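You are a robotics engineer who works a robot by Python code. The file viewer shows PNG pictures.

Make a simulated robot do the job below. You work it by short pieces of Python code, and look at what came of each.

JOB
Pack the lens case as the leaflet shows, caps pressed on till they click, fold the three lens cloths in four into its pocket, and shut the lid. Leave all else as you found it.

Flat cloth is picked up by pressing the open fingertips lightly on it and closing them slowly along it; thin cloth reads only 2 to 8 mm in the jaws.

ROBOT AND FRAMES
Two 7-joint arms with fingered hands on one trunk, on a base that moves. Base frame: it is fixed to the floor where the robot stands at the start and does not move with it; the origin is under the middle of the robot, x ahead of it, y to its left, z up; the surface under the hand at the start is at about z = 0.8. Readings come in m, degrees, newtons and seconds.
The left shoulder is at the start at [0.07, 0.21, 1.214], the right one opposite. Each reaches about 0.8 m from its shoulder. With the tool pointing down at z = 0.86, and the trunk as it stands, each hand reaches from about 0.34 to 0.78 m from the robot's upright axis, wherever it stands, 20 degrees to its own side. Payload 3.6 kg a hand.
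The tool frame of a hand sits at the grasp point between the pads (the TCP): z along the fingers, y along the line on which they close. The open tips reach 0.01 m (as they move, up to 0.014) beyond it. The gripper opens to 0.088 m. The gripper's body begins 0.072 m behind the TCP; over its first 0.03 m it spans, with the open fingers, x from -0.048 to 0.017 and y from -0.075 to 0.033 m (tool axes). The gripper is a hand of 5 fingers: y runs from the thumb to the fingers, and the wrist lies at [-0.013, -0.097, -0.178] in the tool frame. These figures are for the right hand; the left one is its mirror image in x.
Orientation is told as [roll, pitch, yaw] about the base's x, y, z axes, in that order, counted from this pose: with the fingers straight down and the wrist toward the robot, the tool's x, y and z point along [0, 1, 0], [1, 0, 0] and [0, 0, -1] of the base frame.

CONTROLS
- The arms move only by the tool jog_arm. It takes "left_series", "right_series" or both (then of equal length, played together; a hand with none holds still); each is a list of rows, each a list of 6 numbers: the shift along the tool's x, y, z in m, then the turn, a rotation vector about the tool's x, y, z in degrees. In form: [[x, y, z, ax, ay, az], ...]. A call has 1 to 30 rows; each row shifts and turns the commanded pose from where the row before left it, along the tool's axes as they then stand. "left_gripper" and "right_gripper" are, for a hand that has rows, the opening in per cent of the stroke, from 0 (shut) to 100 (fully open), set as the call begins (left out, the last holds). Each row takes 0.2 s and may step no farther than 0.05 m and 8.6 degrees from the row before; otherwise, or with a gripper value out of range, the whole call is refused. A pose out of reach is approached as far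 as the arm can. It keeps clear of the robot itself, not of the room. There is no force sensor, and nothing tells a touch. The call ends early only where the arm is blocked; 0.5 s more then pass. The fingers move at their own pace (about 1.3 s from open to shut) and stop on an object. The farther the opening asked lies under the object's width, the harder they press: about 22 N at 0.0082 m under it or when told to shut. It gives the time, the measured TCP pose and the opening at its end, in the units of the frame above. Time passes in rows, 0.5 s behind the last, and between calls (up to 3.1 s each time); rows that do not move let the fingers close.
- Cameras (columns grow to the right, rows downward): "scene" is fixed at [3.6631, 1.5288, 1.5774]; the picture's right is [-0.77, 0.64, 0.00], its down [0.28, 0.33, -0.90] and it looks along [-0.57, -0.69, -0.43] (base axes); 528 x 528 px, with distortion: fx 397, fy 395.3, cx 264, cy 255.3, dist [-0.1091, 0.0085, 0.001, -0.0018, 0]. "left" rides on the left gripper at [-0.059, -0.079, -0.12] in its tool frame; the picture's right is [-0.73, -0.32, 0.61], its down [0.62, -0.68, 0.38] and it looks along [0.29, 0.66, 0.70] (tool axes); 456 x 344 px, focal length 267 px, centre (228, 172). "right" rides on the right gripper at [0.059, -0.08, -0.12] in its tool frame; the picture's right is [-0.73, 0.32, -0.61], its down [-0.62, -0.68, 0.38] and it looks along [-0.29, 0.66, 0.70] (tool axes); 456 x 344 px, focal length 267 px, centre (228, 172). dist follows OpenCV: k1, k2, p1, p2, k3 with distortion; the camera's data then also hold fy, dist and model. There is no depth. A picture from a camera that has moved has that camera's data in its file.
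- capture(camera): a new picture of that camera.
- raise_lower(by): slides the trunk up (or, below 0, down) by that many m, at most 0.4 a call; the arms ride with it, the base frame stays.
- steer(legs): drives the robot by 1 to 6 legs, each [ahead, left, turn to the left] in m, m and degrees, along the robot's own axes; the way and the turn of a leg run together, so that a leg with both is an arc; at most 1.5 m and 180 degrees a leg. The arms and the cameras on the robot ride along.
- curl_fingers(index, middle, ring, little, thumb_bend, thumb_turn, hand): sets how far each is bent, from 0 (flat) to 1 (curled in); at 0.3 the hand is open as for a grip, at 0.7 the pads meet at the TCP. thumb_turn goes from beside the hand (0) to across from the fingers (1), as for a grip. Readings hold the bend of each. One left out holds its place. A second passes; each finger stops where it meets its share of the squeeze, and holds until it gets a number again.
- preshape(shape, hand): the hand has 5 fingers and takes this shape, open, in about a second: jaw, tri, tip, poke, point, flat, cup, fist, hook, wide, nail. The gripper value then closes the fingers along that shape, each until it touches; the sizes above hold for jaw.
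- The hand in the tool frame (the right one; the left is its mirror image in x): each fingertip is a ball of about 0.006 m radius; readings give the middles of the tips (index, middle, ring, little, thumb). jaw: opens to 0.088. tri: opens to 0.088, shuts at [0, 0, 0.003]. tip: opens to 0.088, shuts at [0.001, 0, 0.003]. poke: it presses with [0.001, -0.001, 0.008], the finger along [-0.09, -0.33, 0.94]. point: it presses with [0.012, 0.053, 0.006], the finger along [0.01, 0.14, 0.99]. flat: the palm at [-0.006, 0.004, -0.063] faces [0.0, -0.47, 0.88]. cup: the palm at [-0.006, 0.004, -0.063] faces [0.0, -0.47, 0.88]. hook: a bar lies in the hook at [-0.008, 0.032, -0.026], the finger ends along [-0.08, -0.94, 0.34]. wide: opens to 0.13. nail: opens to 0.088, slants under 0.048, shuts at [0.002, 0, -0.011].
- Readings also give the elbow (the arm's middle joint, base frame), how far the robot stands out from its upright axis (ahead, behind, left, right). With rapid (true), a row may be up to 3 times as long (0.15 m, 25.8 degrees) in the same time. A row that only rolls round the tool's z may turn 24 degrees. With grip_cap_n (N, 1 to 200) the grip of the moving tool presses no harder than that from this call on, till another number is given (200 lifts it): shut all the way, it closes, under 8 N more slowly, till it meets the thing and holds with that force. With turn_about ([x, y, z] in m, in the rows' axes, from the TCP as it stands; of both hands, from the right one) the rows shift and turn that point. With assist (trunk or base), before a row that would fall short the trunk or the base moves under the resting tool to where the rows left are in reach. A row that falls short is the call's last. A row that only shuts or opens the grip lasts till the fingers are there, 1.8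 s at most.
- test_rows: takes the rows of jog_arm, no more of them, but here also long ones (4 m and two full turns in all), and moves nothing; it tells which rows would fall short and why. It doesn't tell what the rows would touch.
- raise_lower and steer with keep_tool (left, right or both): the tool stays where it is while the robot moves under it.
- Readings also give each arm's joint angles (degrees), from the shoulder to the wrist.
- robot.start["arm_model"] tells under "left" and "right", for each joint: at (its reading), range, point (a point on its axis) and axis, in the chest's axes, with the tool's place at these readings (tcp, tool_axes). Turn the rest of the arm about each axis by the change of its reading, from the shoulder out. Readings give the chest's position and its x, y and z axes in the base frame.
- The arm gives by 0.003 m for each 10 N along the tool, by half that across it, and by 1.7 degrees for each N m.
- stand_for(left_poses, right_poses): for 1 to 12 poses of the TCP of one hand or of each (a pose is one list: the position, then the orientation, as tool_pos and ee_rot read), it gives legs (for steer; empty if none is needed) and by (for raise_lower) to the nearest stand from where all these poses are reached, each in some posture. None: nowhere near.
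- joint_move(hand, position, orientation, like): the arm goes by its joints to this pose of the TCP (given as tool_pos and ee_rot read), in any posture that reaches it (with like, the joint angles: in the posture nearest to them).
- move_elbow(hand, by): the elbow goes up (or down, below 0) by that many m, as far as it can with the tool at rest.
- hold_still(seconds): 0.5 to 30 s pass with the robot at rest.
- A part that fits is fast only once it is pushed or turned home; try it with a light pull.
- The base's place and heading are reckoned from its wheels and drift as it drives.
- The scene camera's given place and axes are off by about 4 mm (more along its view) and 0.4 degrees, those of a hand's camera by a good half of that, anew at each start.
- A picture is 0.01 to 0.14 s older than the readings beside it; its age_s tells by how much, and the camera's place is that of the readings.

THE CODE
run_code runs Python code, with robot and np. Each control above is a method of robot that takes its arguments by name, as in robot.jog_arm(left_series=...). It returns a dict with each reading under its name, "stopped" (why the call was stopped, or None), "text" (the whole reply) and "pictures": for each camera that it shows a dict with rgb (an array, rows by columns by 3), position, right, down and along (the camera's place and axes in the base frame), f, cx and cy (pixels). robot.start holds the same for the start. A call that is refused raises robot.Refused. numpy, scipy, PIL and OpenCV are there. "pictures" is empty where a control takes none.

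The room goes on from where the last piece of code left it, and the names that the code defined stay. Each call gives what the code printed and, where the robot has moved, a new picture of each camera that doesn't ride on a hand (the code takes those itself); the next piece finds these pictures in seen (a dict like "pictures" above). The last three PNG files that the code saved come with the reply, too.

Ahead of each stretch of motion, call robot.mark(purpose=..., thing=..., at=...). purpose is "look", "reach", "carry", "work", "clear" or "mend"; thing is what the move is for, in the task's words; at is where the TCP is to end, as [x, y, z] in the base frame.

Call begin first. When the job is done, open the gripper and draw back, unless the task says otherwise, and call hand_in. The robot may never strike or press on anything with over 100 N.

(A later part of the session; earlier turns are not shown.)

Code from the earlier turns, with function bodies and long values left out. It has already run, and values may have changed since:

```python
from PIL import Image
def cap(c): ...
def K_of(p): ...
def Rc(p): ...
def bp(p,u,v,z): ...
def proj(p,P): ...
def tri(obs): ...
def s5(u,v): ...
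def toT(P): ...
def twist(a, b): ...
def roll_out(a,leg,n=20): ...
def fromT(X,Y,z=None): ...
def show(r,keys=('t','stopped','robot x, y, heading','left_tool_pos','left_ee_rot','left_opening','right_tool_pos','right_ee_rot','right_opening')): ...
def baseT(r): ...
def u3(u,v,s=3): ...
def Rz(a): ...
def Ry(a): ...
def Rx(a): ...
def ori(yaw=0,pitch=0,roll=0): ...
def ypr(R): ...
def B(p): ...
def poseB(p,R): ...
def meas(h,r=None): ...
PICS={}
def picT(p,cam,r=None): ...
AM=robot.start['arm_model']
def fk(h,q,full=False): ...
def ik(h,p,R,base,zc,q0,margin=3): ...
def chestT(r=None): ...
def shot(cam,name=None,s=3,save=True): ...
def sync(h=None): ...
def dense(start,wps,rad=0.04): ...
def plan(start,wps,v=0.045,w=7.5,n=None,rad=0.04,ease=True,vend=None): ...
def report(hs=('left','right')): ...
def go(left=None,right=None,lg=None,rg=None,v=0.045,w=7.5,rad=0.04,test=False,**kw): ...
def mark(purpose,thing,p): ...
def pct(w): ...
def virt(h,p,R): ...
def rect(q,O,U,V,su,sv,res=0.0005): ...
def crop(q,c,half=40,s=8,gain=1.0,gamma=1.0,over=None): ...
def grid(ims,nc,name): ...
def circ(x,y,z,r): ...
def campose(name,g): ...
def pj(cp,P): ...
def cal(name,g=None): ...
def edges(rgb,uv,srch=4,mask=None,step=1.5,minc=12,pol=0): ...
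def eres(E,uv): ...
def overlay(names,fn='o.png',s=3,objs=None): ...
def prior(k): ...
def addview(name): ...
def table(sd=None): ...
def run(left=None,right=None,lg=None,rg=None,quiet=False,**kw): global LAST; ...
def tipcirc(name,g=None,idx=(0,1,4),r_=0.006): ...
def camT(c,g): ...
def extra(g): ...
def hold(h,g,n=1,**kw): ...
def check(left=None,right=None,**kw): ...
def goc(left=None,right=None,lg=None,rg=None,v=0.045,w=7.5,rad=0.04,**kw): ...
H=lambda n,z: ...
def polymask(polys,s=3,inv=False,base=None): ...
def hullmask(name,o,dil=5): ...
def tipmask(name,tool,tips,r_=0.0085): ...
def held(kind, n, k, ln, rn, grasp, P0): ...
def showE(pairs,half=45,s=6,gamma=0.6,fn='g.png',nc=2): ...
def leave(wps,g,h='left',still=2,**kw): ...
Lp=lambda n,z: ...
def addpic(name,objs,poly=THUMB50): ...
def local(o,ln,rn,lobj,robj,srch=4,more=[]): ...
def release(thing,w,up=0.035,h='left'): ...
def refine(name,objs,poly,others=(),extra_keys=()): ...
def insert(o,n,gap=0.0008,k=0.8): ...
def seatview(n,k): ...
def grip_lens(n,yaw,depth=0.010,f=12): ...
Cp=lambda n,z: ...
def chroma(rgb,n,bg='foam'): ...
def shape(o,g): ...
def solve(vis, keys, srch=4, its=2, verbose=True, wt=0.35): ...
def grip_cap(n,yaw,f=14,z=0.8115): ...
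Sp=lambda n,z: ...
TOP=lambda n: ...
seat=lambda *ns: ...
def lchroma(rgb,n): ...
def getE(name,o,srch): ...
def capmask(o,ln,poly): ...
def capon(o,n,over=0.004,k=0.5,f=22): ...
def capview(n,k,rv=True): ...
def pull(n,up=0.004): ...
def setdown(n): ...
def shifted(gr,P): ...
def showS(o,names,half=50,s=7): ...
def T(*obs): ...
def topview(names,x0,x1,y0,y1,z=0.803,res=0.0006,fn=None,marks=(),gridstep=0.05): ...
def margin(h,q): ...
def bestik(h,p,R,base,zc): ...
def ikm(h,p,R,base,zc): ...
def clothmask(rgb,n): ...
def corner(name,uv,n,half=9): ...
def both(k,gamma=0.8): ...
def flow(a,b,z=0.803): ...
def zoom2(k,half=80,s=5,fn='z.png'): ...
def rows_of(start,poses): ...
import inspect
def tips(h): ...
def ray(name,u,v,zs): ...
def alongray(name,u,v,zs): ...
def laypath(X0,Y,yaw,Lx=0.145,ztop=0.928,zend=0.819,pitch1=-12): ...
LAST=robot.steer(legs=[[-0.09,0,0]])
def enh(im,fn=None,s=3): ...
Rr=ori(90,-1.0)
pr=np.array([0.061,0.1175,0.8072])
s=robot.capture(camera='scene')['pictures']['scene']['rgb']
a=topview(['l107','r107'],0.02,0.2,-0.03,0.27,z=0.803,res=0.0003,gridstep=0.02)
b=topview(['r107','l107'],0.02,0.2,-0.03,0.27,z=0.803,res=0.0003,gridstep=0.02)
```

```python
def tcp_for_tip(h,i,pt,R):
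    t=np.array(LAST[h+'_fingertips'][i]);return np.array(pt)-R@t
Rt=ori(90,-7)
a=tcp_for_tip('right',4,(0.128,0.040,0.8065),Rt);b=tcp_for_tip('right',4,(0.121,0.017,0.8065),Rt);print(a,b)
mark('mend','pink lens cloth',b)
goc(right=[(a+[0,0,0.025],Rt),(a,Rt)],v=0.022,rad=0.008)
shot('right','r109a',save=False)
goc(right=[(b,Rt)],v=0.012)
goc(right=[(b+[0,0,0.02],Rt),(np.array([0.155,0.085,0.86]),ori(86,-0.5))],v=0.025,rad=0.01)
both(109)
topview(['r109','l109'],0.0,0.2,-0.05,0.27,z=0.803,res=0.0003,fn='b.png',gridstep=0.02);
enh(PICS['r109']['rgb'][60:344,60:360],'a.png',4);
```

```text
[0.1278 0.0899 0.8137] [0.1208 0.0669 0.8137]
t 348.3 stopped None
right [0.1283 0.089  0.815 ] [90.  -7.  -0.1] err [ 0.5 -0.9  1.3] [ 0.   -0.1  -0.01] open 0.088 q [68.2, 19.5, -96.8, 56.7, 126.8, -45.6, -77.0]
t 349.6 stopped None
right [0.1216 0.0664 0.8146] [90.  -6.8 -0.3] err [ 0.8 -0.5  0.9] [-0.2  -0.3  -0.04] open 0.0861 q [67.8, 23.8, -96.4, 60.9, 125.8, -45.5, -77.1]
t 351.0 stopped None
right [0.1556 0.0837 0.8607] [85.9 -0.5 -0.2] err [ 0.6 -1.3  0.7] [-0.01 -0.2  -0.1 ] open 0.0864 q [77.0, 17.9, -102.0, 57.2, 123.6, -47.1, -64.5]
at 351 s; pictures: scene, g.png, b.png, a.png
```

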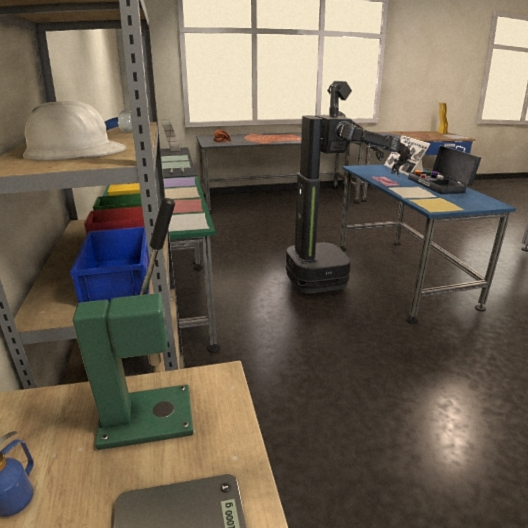

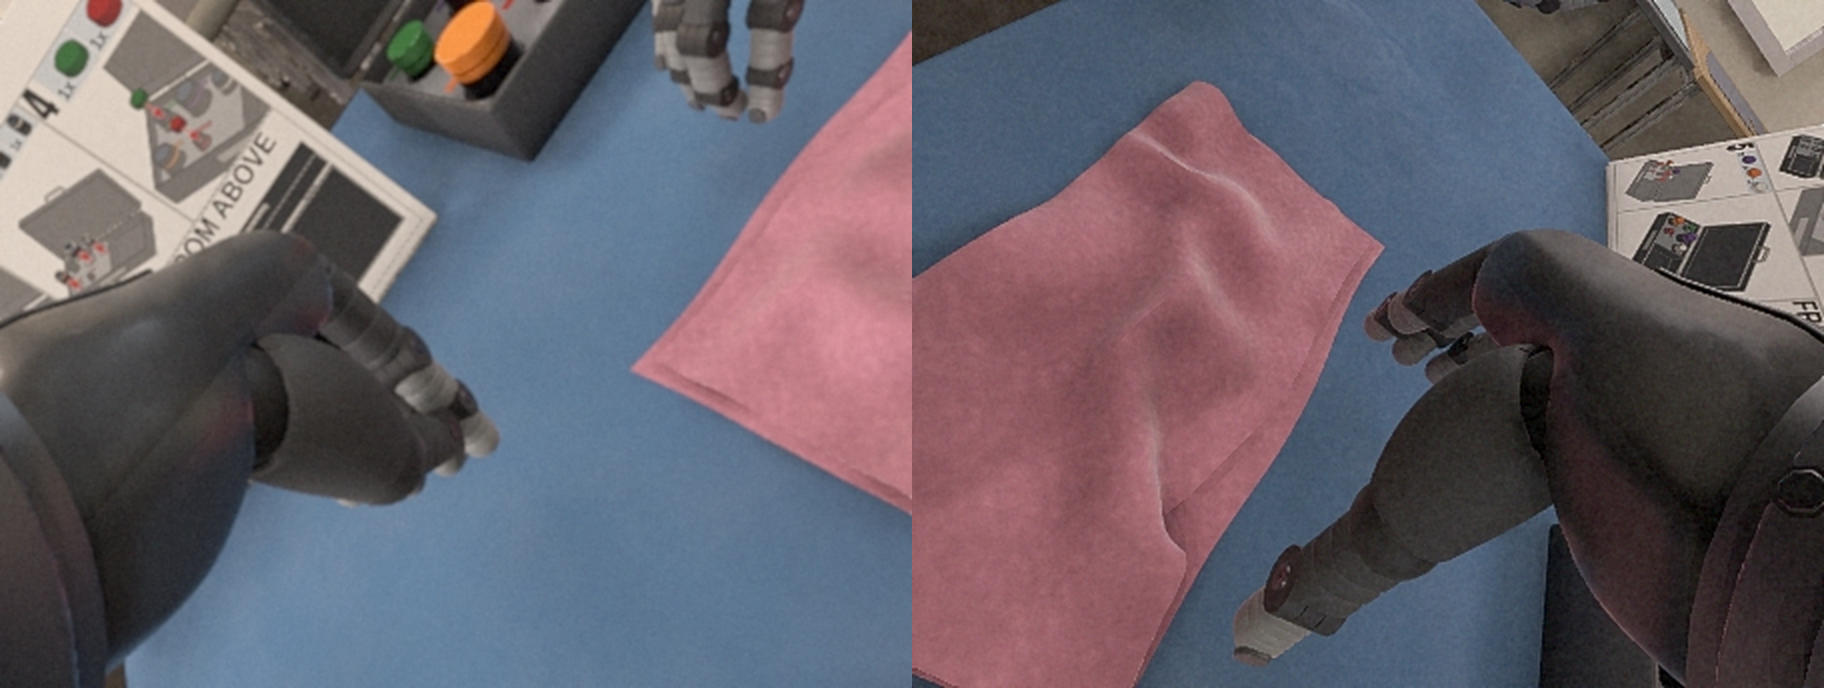

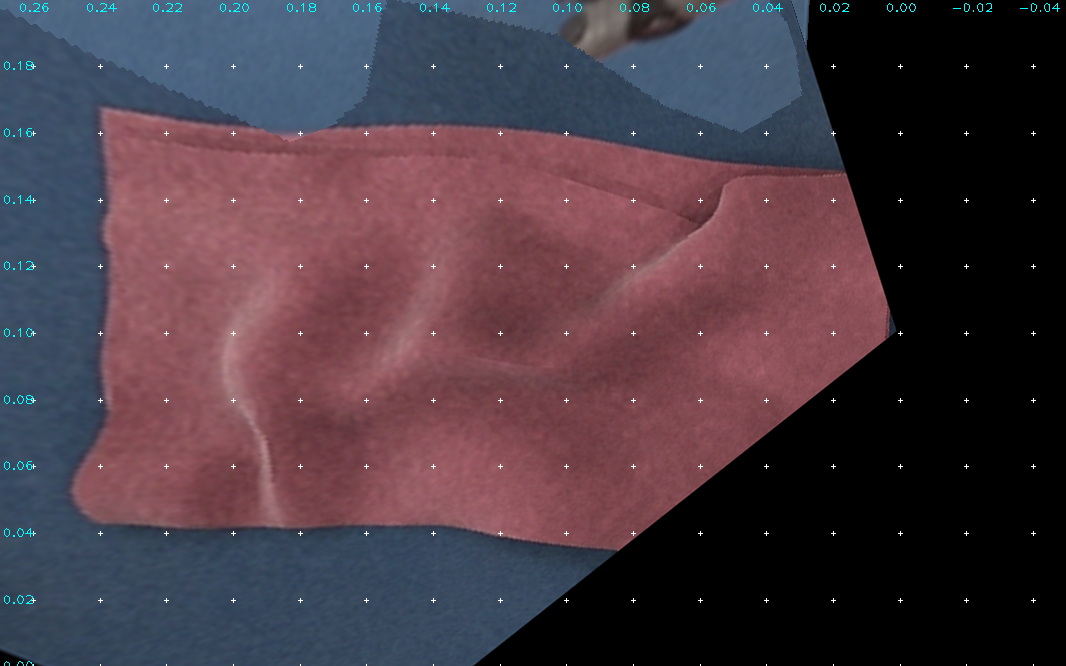

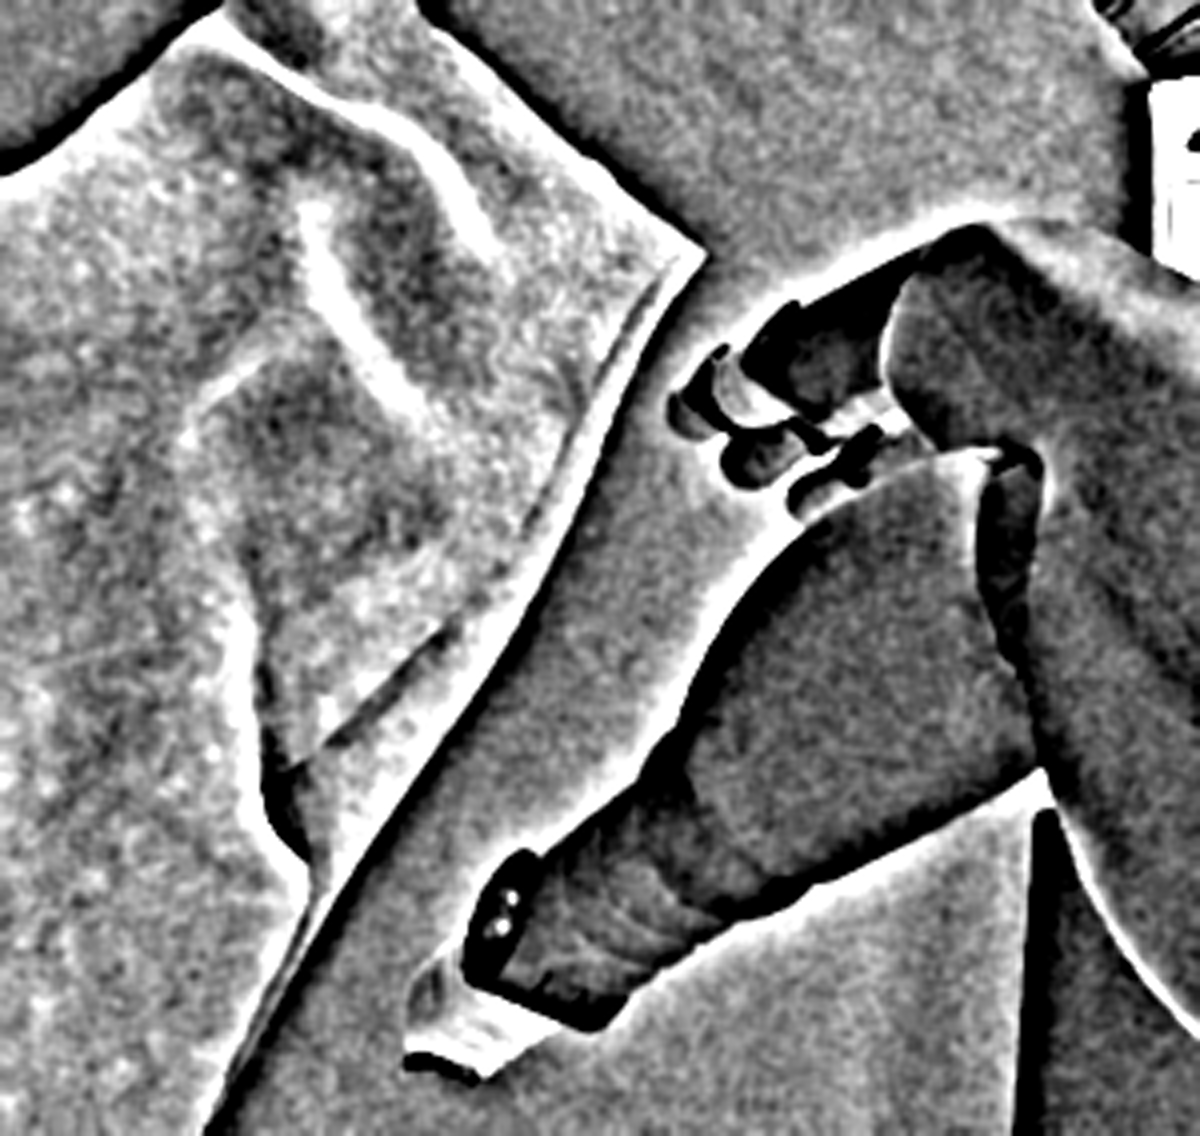

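```python
Rr=ori(81,-1.2,-8);pr=np.array([0.1550,0.1215,0.8078])
t=np.array(LAST['right_fingertips']);print(np.round(pr+t@Rr.T,4))
mark('reach','pink lens cloth',pr)
goc(right=[(pr+[0,-0.003,0.02],Rr),(pr,Rr)],v=0.02,rad=0.008)
tips('right');both(110)
grid([crop(PICS['r110'],(225,165),50,8,gamma=1.1,gain=1.3),crop(PICS['r110'],(170,290),50,8,gamma=1.1,gain=1.3)],2,'c.png')
```

```text
[[0.1583 0.1701 0.8064]
 [0.1726 0.1698 0.8077]
 [0.1854 0.1674 0.8119]
 [0.1954 0.1635 0.8305]
 [0.1467 0.072  0.806 ]]
t 352.4 stopped None
right [0.1559 0.1208 0.8091] [80.9 -1.2 -8.1] err [ 0.9 -0.7  1.3] [-0.02 -0.1  -0.1 ] open 0.0868 q [72.9, 13.8, -106.5, 58.6, 113.9, -30.1, -55.6]
right tips y [ 48.5  50.4  50.2  48.3 -50.9] z [  1.8   2.5   0.2 -16.8   1.2] thumb x 0.1 dist idx/mid/ring [ 99.5 101.8 103.7]
at 352 s; pictures: scene, g.png, c.png
```

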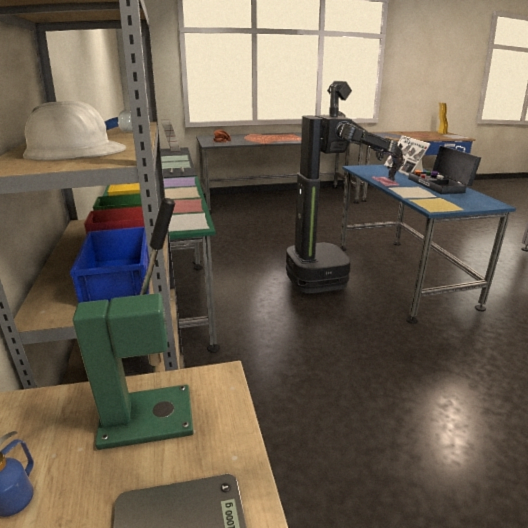

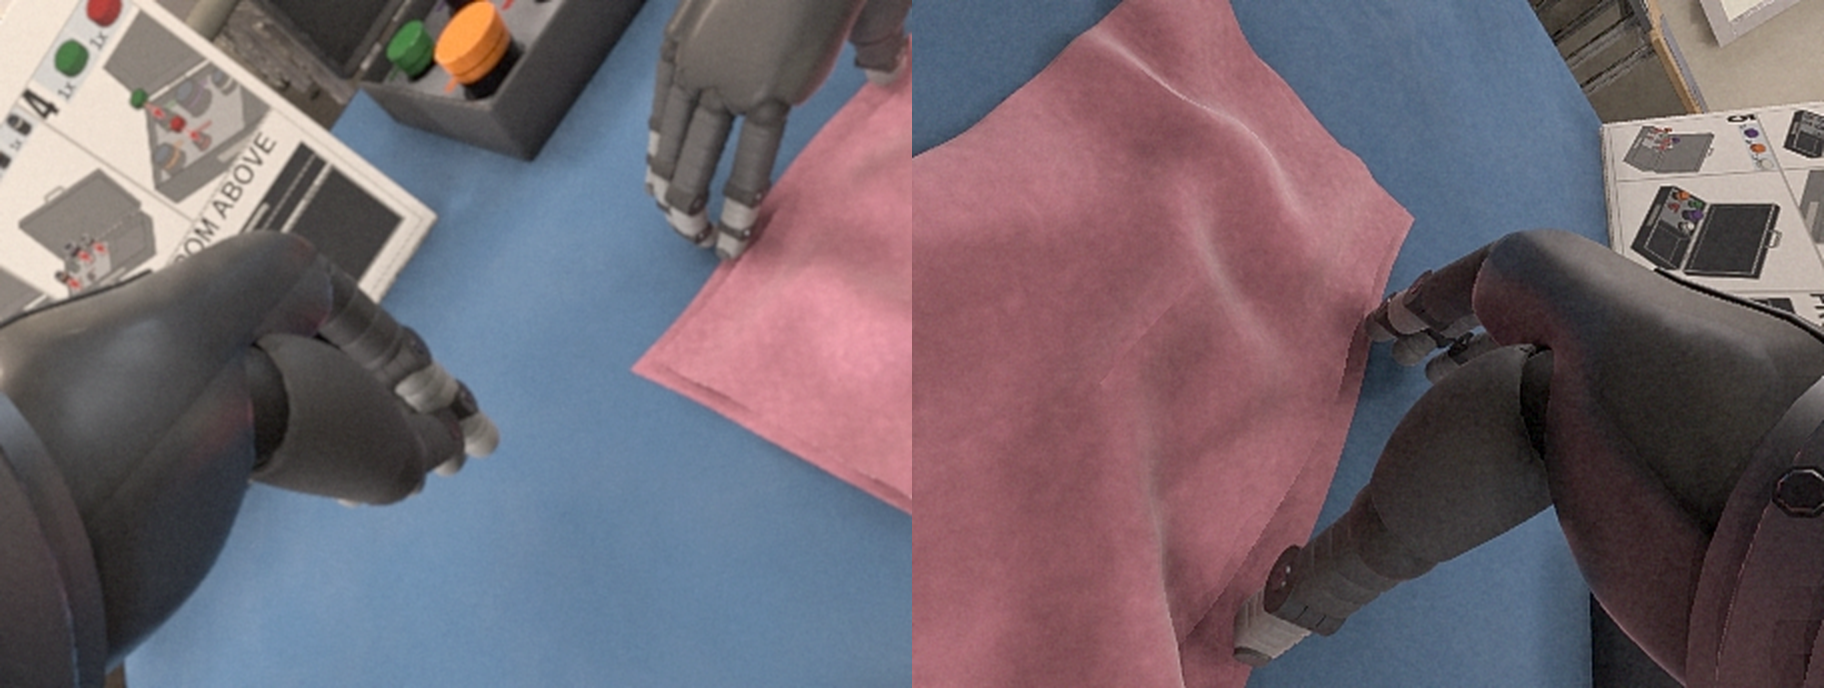

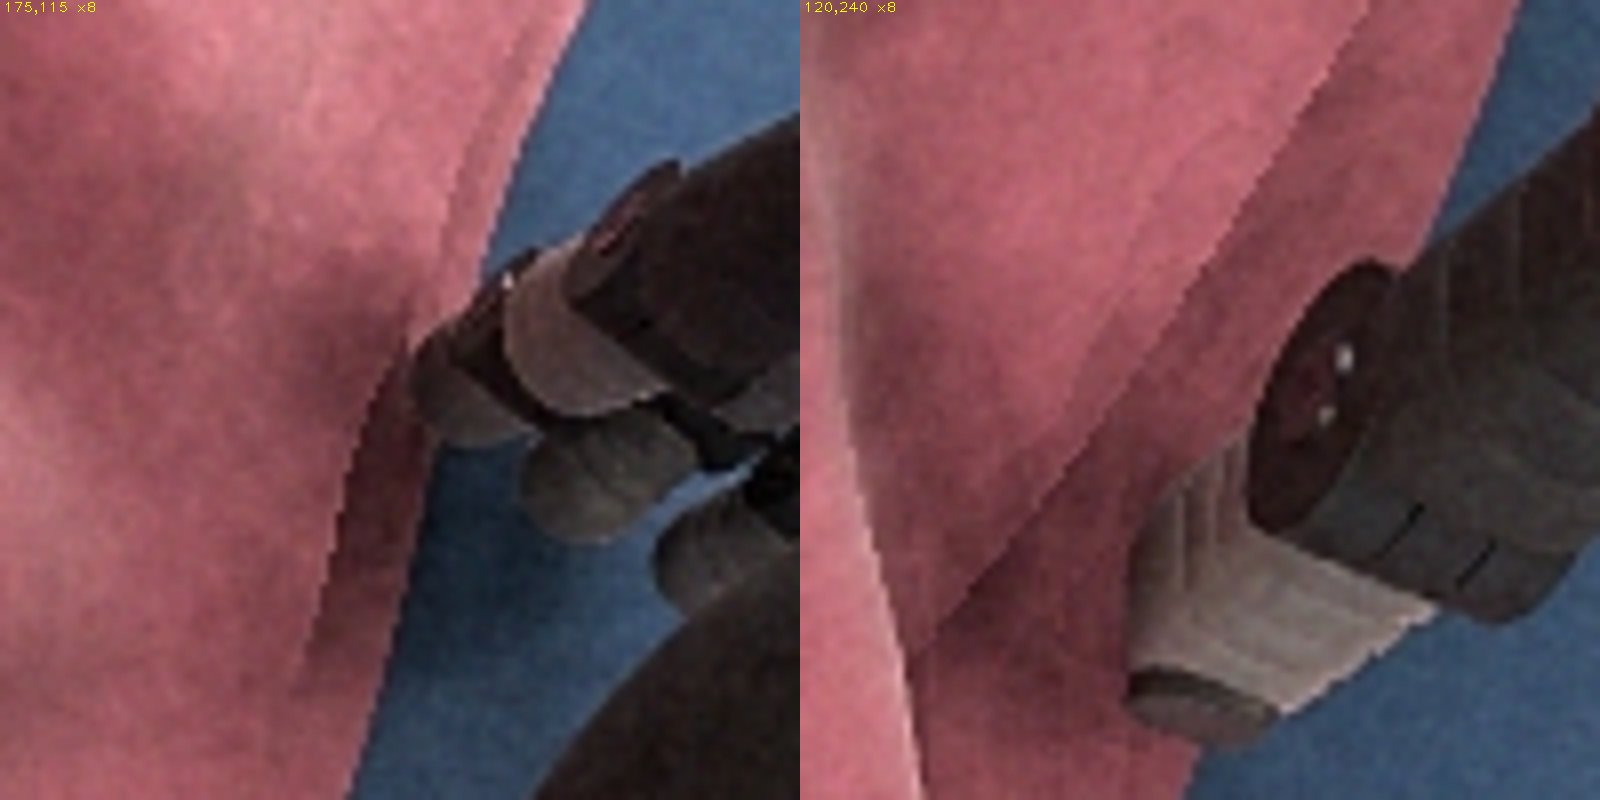

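```python
Rr=ori(82.3,-1.2,-8);p0=pr.copy();pr=np.array([0.1535,0.1215,0.8074])
run(right=[(p0+[0,0,0.003],ori(81,-1.2,-8)),(pr+[0,0,0.0034],Rr),(pr,Rr)],quiet=True)
mark('work','pink lens cloth',pr)
run(right=[(pr,Rr)]*9,rg=0,grip_cap_n=20)
tips('right');both(111)
s=robot.capture(camera='scene')['pictures']['scene']['rgb']
Image.fromarray(s[160:200,365:420]).resize((1100,800),Image.BICUBIC).save('a.png')
```

```text
t 355.8 stopped None
right [0.1548 0.1198 0.8099] [82.4 -1.  -8.3] err [ 1.3 -1.7  2.5] [-0.24 -0.27  0.09] open 0.0553 q [72.5, 13.8, -105.5, 58.0, 114.2, -31.5, -57.9]
right tips y [ 44.9  14.2  16.2  17.4 -39.4] z [  4.    2.6  -0.2 -10.2   2.2] thumb x 0.3 dist idx/mid/ring [84.4 54.5 60.3]
at 356 s; pictures: scene, g.png, a.png
```

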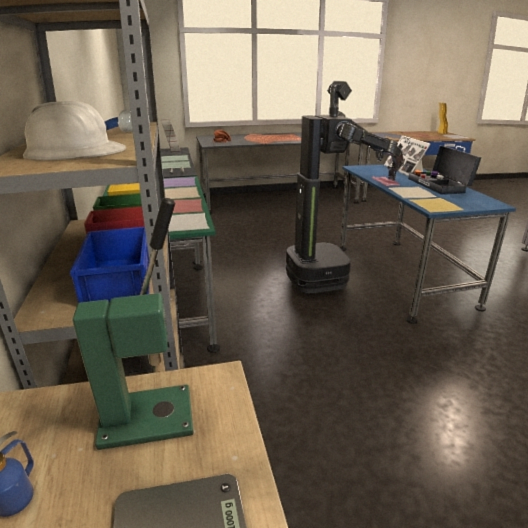

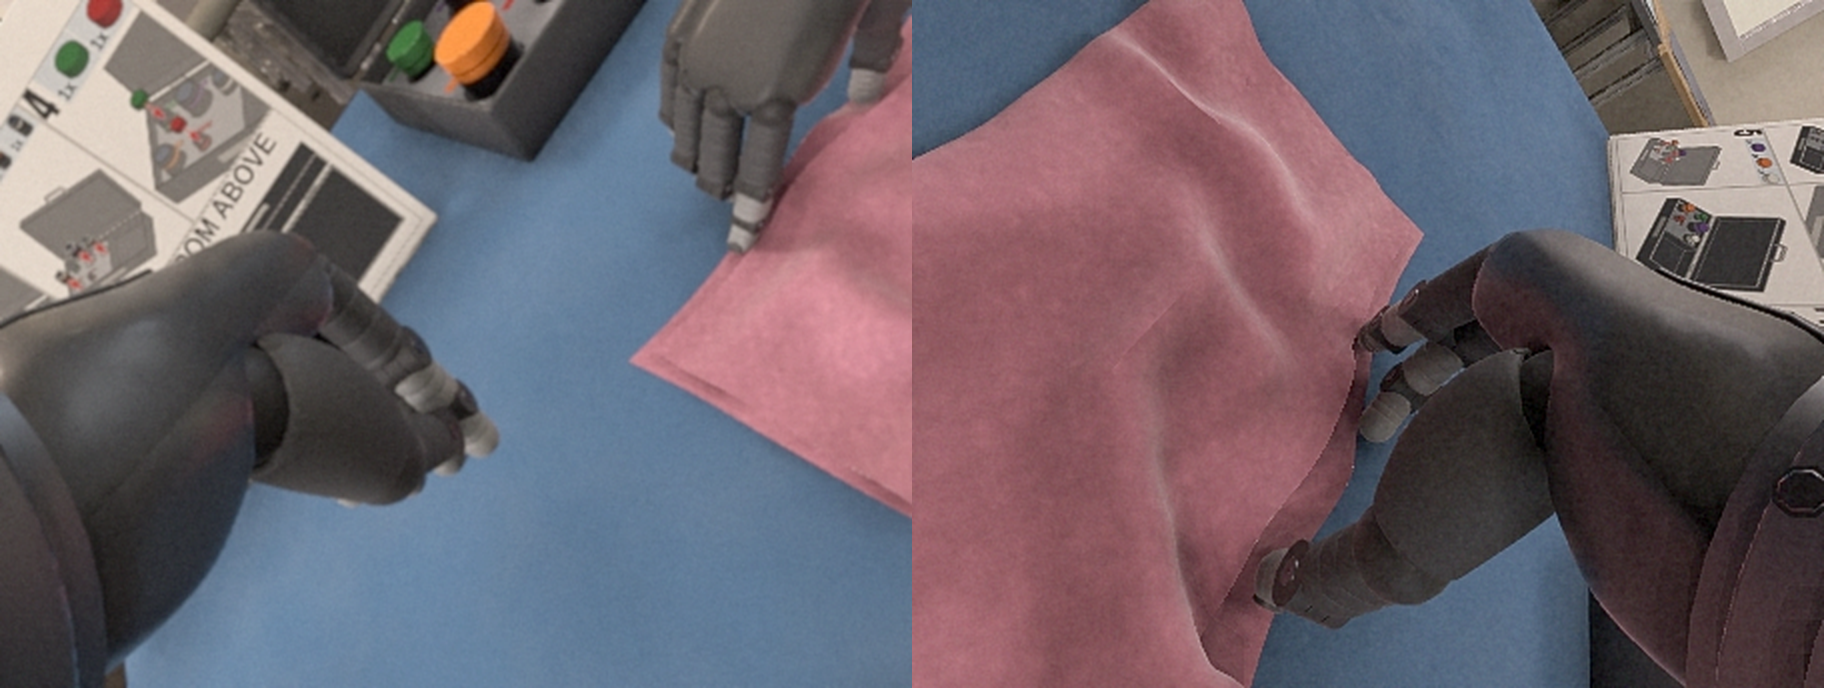

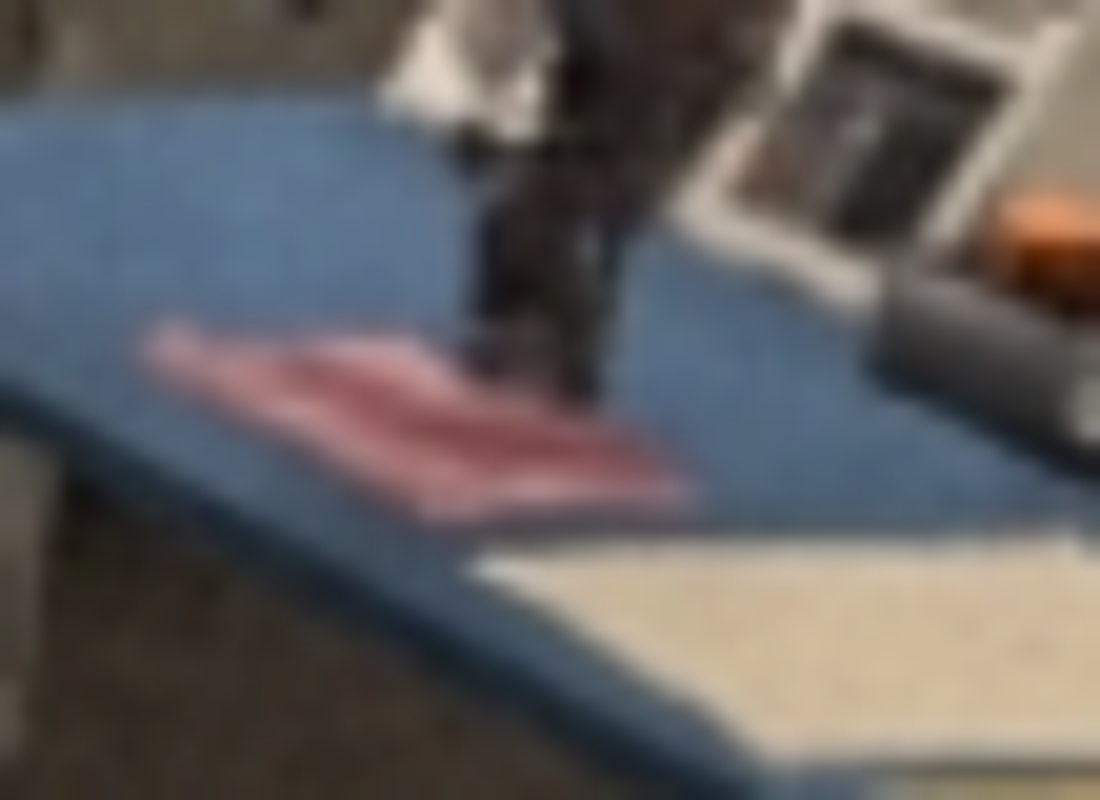

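```python
run(right=[(pr+[0,0,0.0005],Rr)]*2+[(pr+[0,0,0.001],Rr)]*3,grip_cap_n=200)
tips('right');both(112)
```

```text
t 357.5 stopped None
right [0.1544 0.122  0.81  ] [82.5 -1.5 -8.2] err [0.9 0.5 1.6] [ 0.27 -0.24  0.2 ] open 0.0112 q [72.2, 14.0, -105.1, 58.3, 114.3, -31.3, -58.2]
right tips y [19.5 -9.5  8.1  9.9  5.6] z [ 2.6 -0.8  0.2 -9.8 -6.3] thumb x 2.5 dist idx/mid/ring [16.6 19.2 26.3]
at 358 s; pictures: scene, g.png
```

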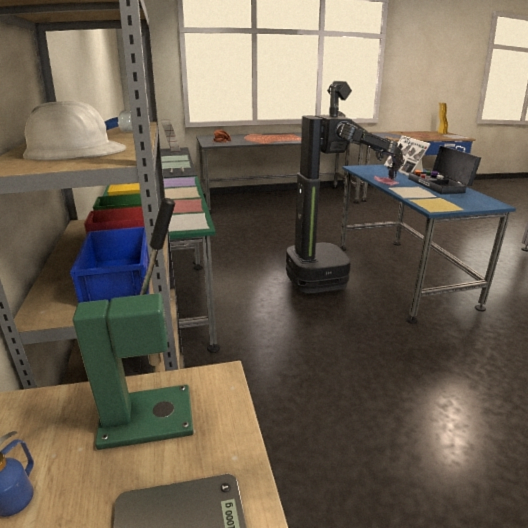

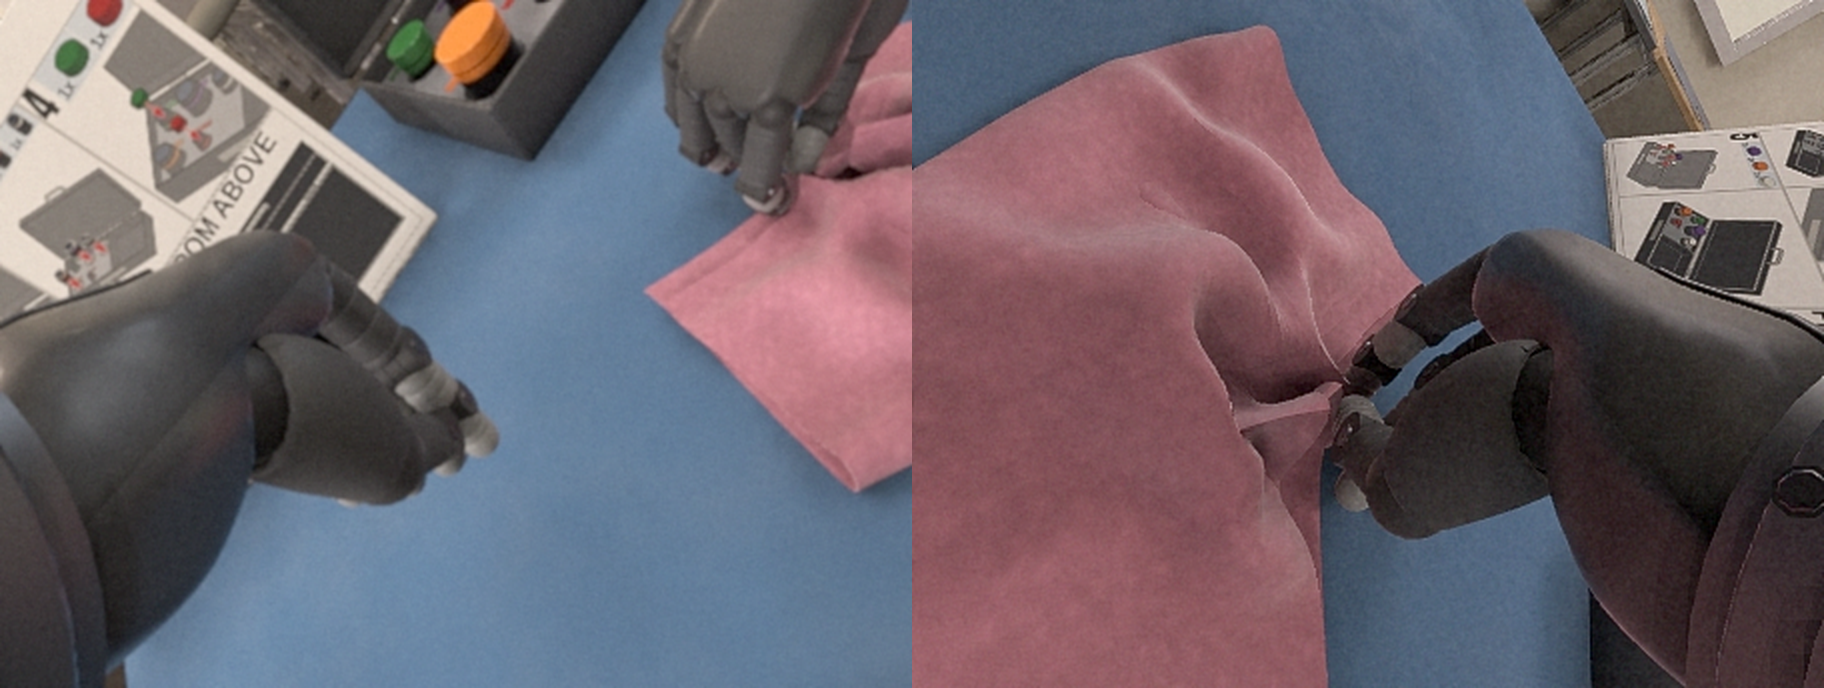

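```python
grid([crop(PICS['r112'],(195,195),70,6,gamma=1.0,gain=1.25),crop(PICS['l112'],(395,85),60,7,gamma=1.0,gain=1.2)],2,'c.png')
topview(['r112','l112'],0.0,0.22,-0.02,0.28,z=0.805,res=0.0003,fn='b.png',gridstep=0.02);
s=robot.capture(camera='scene')['pictures']['scene']['rgb']
Image.fromarray(s[160:200,365:420]).resize((1100,800),Image.BICUBIC).save('a.png')
```

```text
at 358 s; pictures: c.png, b.png, a.png
```

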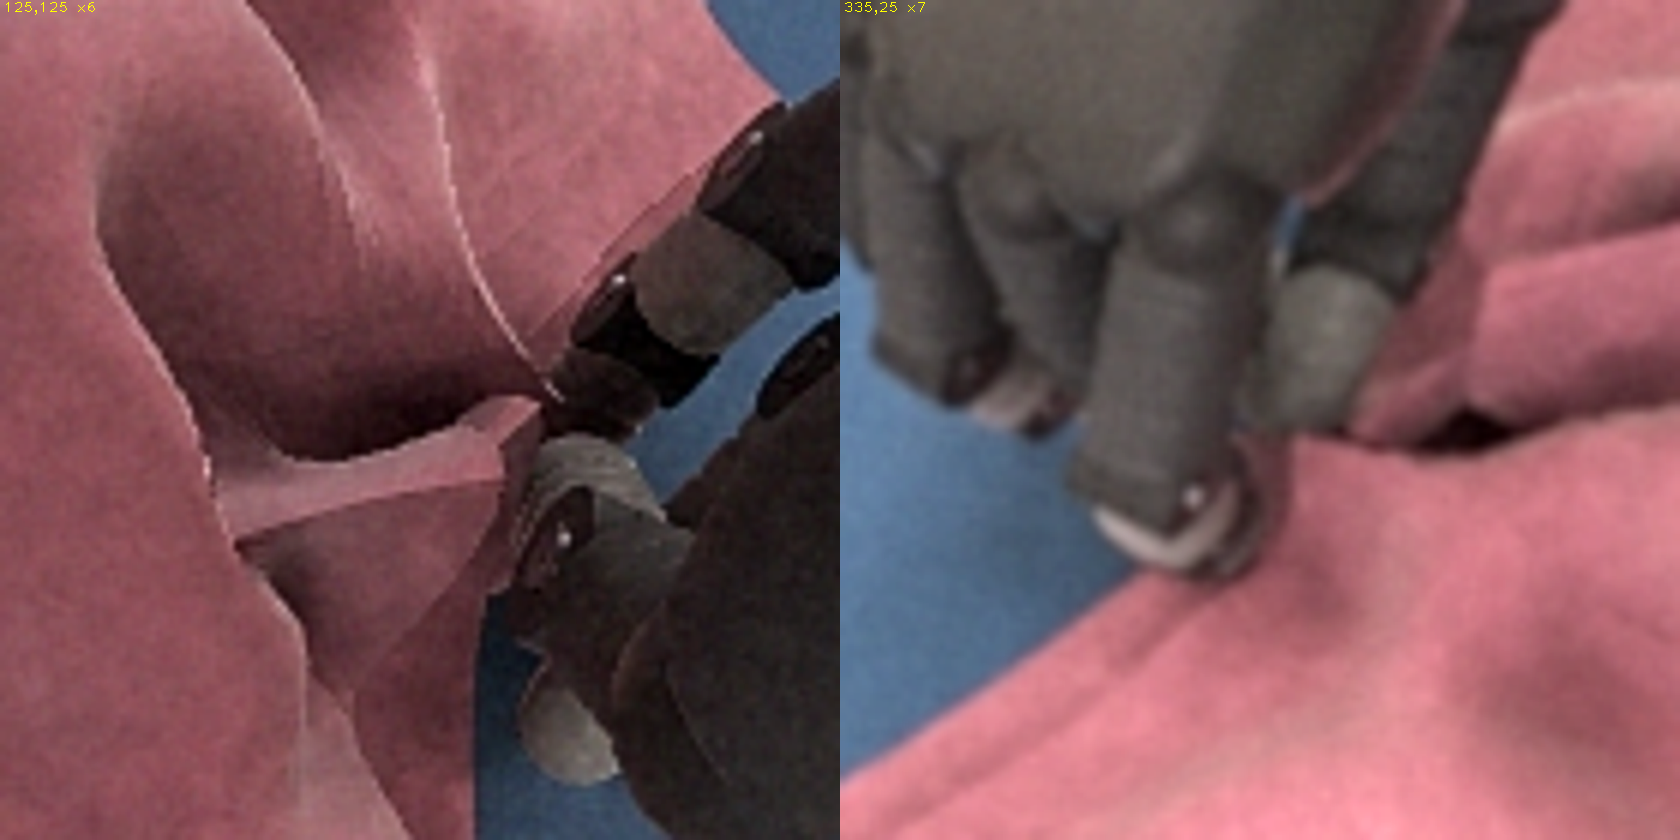

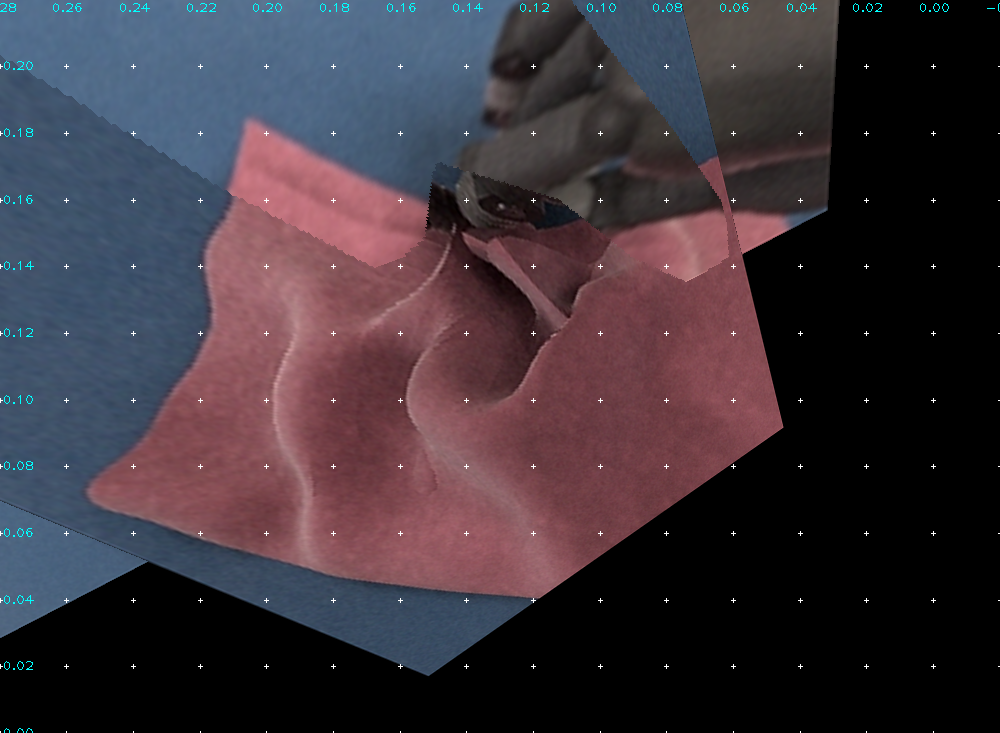

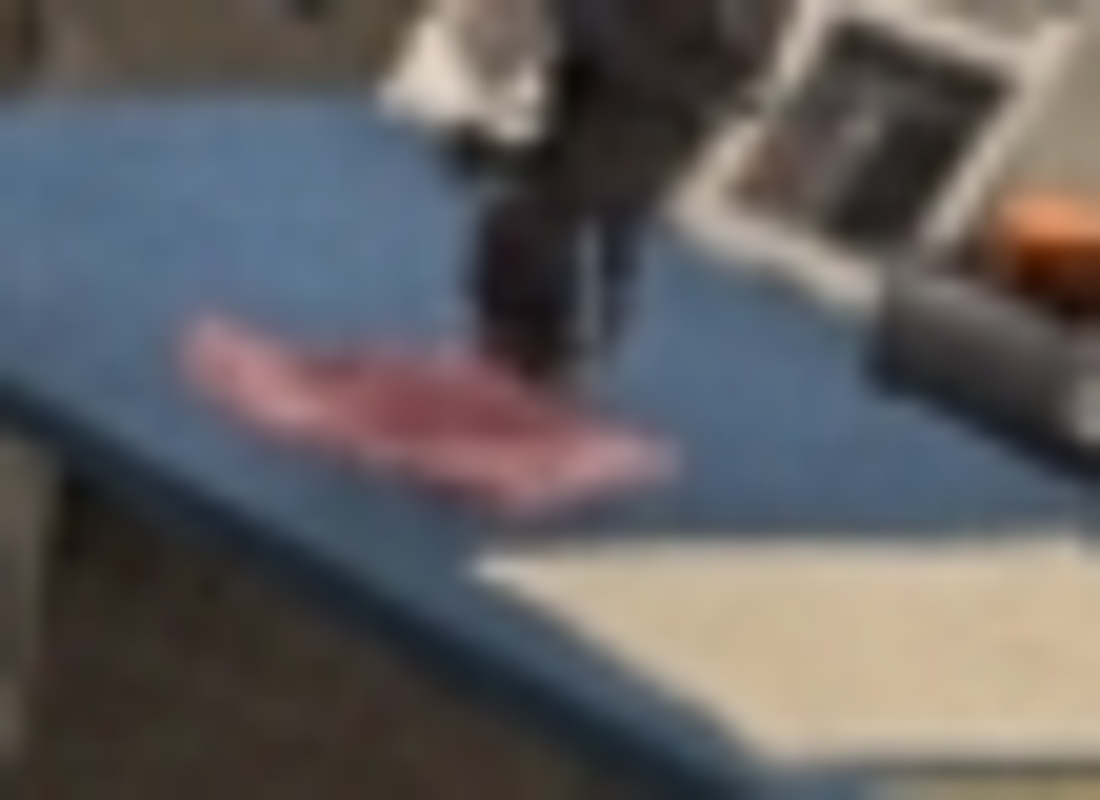

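```python
mark('mend','pink lens cloth',pr)
run(right=[(pr+[0,0,0.0003],Rr)]*5,rg=100,grip_cap_n=200)
tips('right');both(113)
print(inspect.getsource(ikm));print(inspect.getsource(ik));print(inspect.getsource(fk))
am=robot.start['arm_model']['right'];print(type(am), [ (j['range']) for j in (am['joints'] if isinstance(am,dict) and 'joints' in am else am)])
```

```text
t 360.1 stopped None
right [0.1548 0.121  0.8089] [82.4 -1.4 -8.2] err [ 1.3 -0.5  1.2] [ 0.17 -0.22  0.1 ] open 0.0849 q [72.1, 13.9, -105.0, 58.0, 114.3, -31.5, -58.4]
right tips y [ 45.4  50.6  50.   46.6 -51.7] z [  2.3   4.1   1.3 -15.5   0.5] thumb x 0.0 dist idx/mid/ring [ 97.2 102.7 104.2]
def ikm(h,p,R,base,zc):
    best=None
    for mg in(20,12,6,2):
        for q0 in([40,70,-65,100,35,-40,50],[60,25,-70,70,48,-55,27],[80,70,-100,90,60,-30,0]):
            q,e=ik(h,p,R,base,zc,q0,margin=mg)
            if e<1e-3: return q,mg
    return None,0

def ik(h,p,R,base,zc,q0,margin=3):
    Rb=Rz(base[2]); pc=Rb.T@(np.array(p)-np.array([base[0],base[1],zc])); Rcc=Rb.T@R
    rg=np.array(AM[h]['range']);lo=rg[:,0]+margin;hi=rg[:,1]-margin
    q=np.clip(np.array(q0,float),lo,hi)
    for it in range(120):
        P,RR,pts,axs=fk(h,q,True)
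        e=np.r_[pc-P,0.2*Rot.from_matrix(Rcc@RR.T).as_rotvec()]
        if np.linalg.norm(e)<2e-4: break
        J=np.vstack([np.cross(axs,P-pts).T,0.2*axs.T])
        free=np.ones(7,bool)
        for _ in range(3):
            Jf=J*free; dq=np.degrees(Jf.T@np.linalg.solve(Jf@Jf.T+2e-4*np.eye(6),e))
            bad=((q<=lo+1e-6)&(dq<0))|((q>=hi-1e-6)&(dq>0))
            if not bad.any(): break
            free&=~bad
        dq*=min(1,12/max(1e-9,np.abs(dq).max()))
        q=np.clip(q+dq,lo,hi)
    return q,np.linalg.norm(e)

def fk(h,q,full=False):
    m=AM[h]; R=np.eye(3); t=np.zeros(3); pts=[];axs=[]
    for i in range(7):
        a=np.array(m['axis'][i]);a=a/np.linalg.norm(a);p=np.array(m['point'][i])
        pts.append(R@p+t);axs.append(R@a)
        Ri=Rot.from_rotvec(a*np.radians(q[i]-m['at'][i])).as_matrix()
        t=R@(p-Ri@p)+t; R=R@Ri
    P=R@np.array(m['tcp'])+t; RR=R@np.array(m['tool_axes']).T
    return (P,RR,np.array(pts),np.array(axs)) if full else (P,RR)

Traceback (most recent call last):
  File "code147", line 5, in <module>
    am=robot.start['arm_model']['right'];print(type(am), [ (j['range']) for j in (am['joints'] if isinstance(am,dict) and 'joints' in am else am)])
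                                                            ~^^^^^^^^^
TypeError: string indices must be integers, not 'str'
at 360 s; pictures: scene, g.png
```

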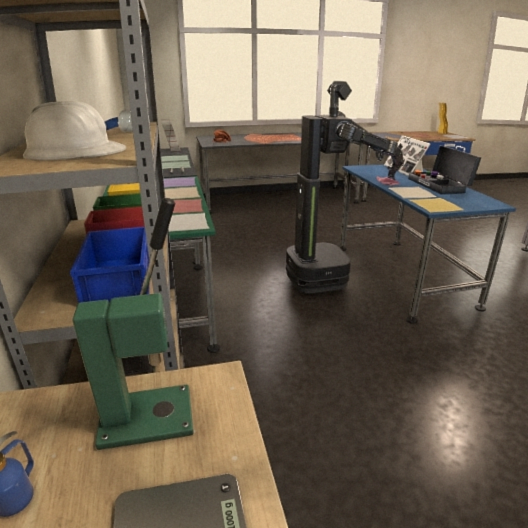

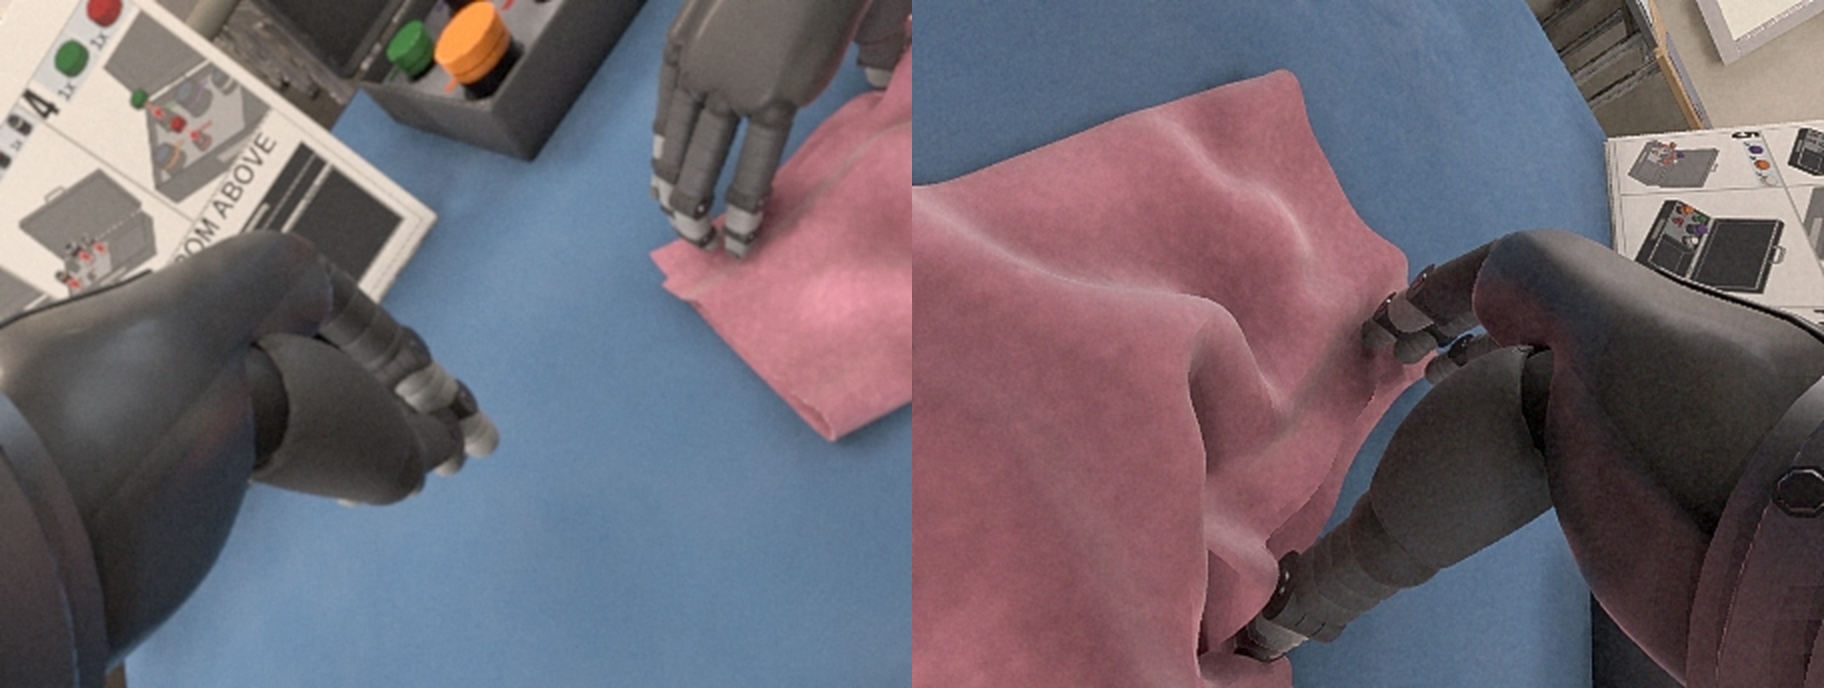

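```python
print(AM['right']['range'])
for pitch in(-50,-65,-80):
  for bx in(-0.43,-0.50,-0.58):
    for zc in(1.214,1.1):
        out=[]
        for h,Y,yaw in(('right',0.0,0),('left',0.21,0),('right',0.12,20)):
            q,mg=ikm(h,(-0.026,Y,0.805),ori(yaw,pitch),(bx,0.105,0),zc)
            out.append(None if q is None else (np.round(q).astype(int).tolist(),mg))
        print(pitch,bx,zc,out)
a=topview(['r105'],-0.06,0.04,0.05,0.35,z=0.801,res=0.0003,gridstep=0.02)
b=topview(['l83','r83'],-0.06,0.04,-0.05,0.25,z=0.801,res=0.0003,gridstep=0.02)
c=topview(['r97','l97'],-0.06,0.04,-0.05,0.25,z=0.801,res=0.0003,gridstep=0.02)
grid([a,b,c],1,'b.png')
```

```text
[[-66.0, 170.0], [-23.0, 147.0], [-147.0, 147.0], [2.0, 144.0], [-164.0, 164.0], [-81.0, 81.0], [-172.0, 172.0]]
-50 -0.43 1.214 [([-4, 33, -60, 106, -81, -61, 104], 20), ([-4, 33, -60, 106, -81, -61, 104], 20), ([6, 26, -69, 101, -81, -48, 102], 20)]
-50 -0.43 1.1 [([1, 39, -60, 130, -66, -68, 83], 12), ([1, 39, -60, 130, -66, -68, 83], 12), ([12, 31, -71, 124, -59, -56, 78], 20)]
-50 -0.5 1.214 [([9, 31, -63, 99, -72, -60, 105], 20), ([9, 32, -63, 99, -72, -59, 105], 20), ([11, 22, -63, 92, -78, -39, 104], 20)]
-50 -0.5 1.1 [([7, 34, -53, 122, -57, -61, 81], 20), ([7, 35, -53, 122, -57, -61, 81], 20), ([21, 29, -67, 115, -51, -51, 80], 20)]
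-50 -0.58 1.214 [([17, 25, -59, 86, -70, -51, 107], 20), ([17, 25, -58, 86, -70, -50, 107], 20), ([18, 14, -55, 78, -82, -29, 109], 20)]
-50 -0.58 1.1 [([25, 34, -61, 109, -48, -60, 87], 20), ([25, 34, -61, 109, -48, -60, 88], 20), ([28, 24, -62, 102, -45, -41, 81], 20)]
-65 -0.43 1.214 [([-10, 25, -51, 93, -110, -61, 123], 20), ([-10, 25, -51, 94, -110, -61, 124], 20), ([5, 22, -69, 88, -109, -55, 126], 20)]
-65 -0.43 1.1 [([-8, 34, -54, 120, -92, -61, 100], 20), ([-8, 35, -54, 120, -92, -61, 100], 20), ([7, 29, -69, 115, -89, -52, 100], 20)]
-65 -0.5 1.214 [([4, 24, -57, 86, -101, -61, 124], 20), ([4, 25, -57, 86, -101, -61, 124], 20), ([11, 18, -65, 79, -109, -49, 132], 20)]
-65 -0.5 1.1 [([7, 34, -57, 112, -82, -61, 100], 20), ([7, 34, -57, 112, -82, -61, 101], 20), ([14, 26, -63, 106, -84, -45, 104], 20)]
-65 -0.58 1.214 [([16, 20, -59, 72, -97, -57, 129], 20), ([16, 20, -58, 72, -97, -57, 129], 20), ([21, 12, -62, 64, -113, -45, 142], 20)]
-65 -0.58 1.1 [([19, 30, -59, 100, -76, -57, 104], 20), ([19, 30, -59, 100, -76, -57, 105], 20), ([20, 19, -56, 93, -86, -35, 110], 20)]
-80 -0.43 1.214 [([-11, 14, -40, 77, -138, -69, 144], 12), ([-12, 14, -40, 77, -138, -69, 144], 12), ([5, 15, -66, 71, -130, -69, 144], 12)]
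-80 -0.43 1.1 [([-12, 27, -47, 108, -120, -61, 120], 20), ([-12, 27, -46, 108, -120, -61, 120], 20), ([7, 26, -69, 102, -113, -59, 121], 20)]
-80 -0.5 1.214 [([2, 14, -46, 68, -129, -69, 143], 12), ([2, 14, -46, 68, -129, -69, 144], 12), ([14, 11, -67, 60, -126, -68, 149], 12)]
-80 -0.5 1.1 [([2, 27, -51, 100, -110, -61, 120], 20), ([2, 27, -51, 100, -110, -61, 120], 20), ([14, 22, -65, 93, -112, -54, 128], 20)]
-80 -0.58 1.214 [([16, 9, -49, 51, -125, -69, 149], 12), ([16, 9, -49, 51, -125, -69, 150], 12), ([15, -11, -14, 37, -7, 62, -1], 12)]
-80 -0.58 1.1 [([16, 24, -56, 87, -103, -61, 124], 20), ([16, 25, -55, 87, -103, -61, 124], 20), ([22, 16, -61, 79, -114, -50, 138], 20)]
at 360 s; pictures: b.png
```

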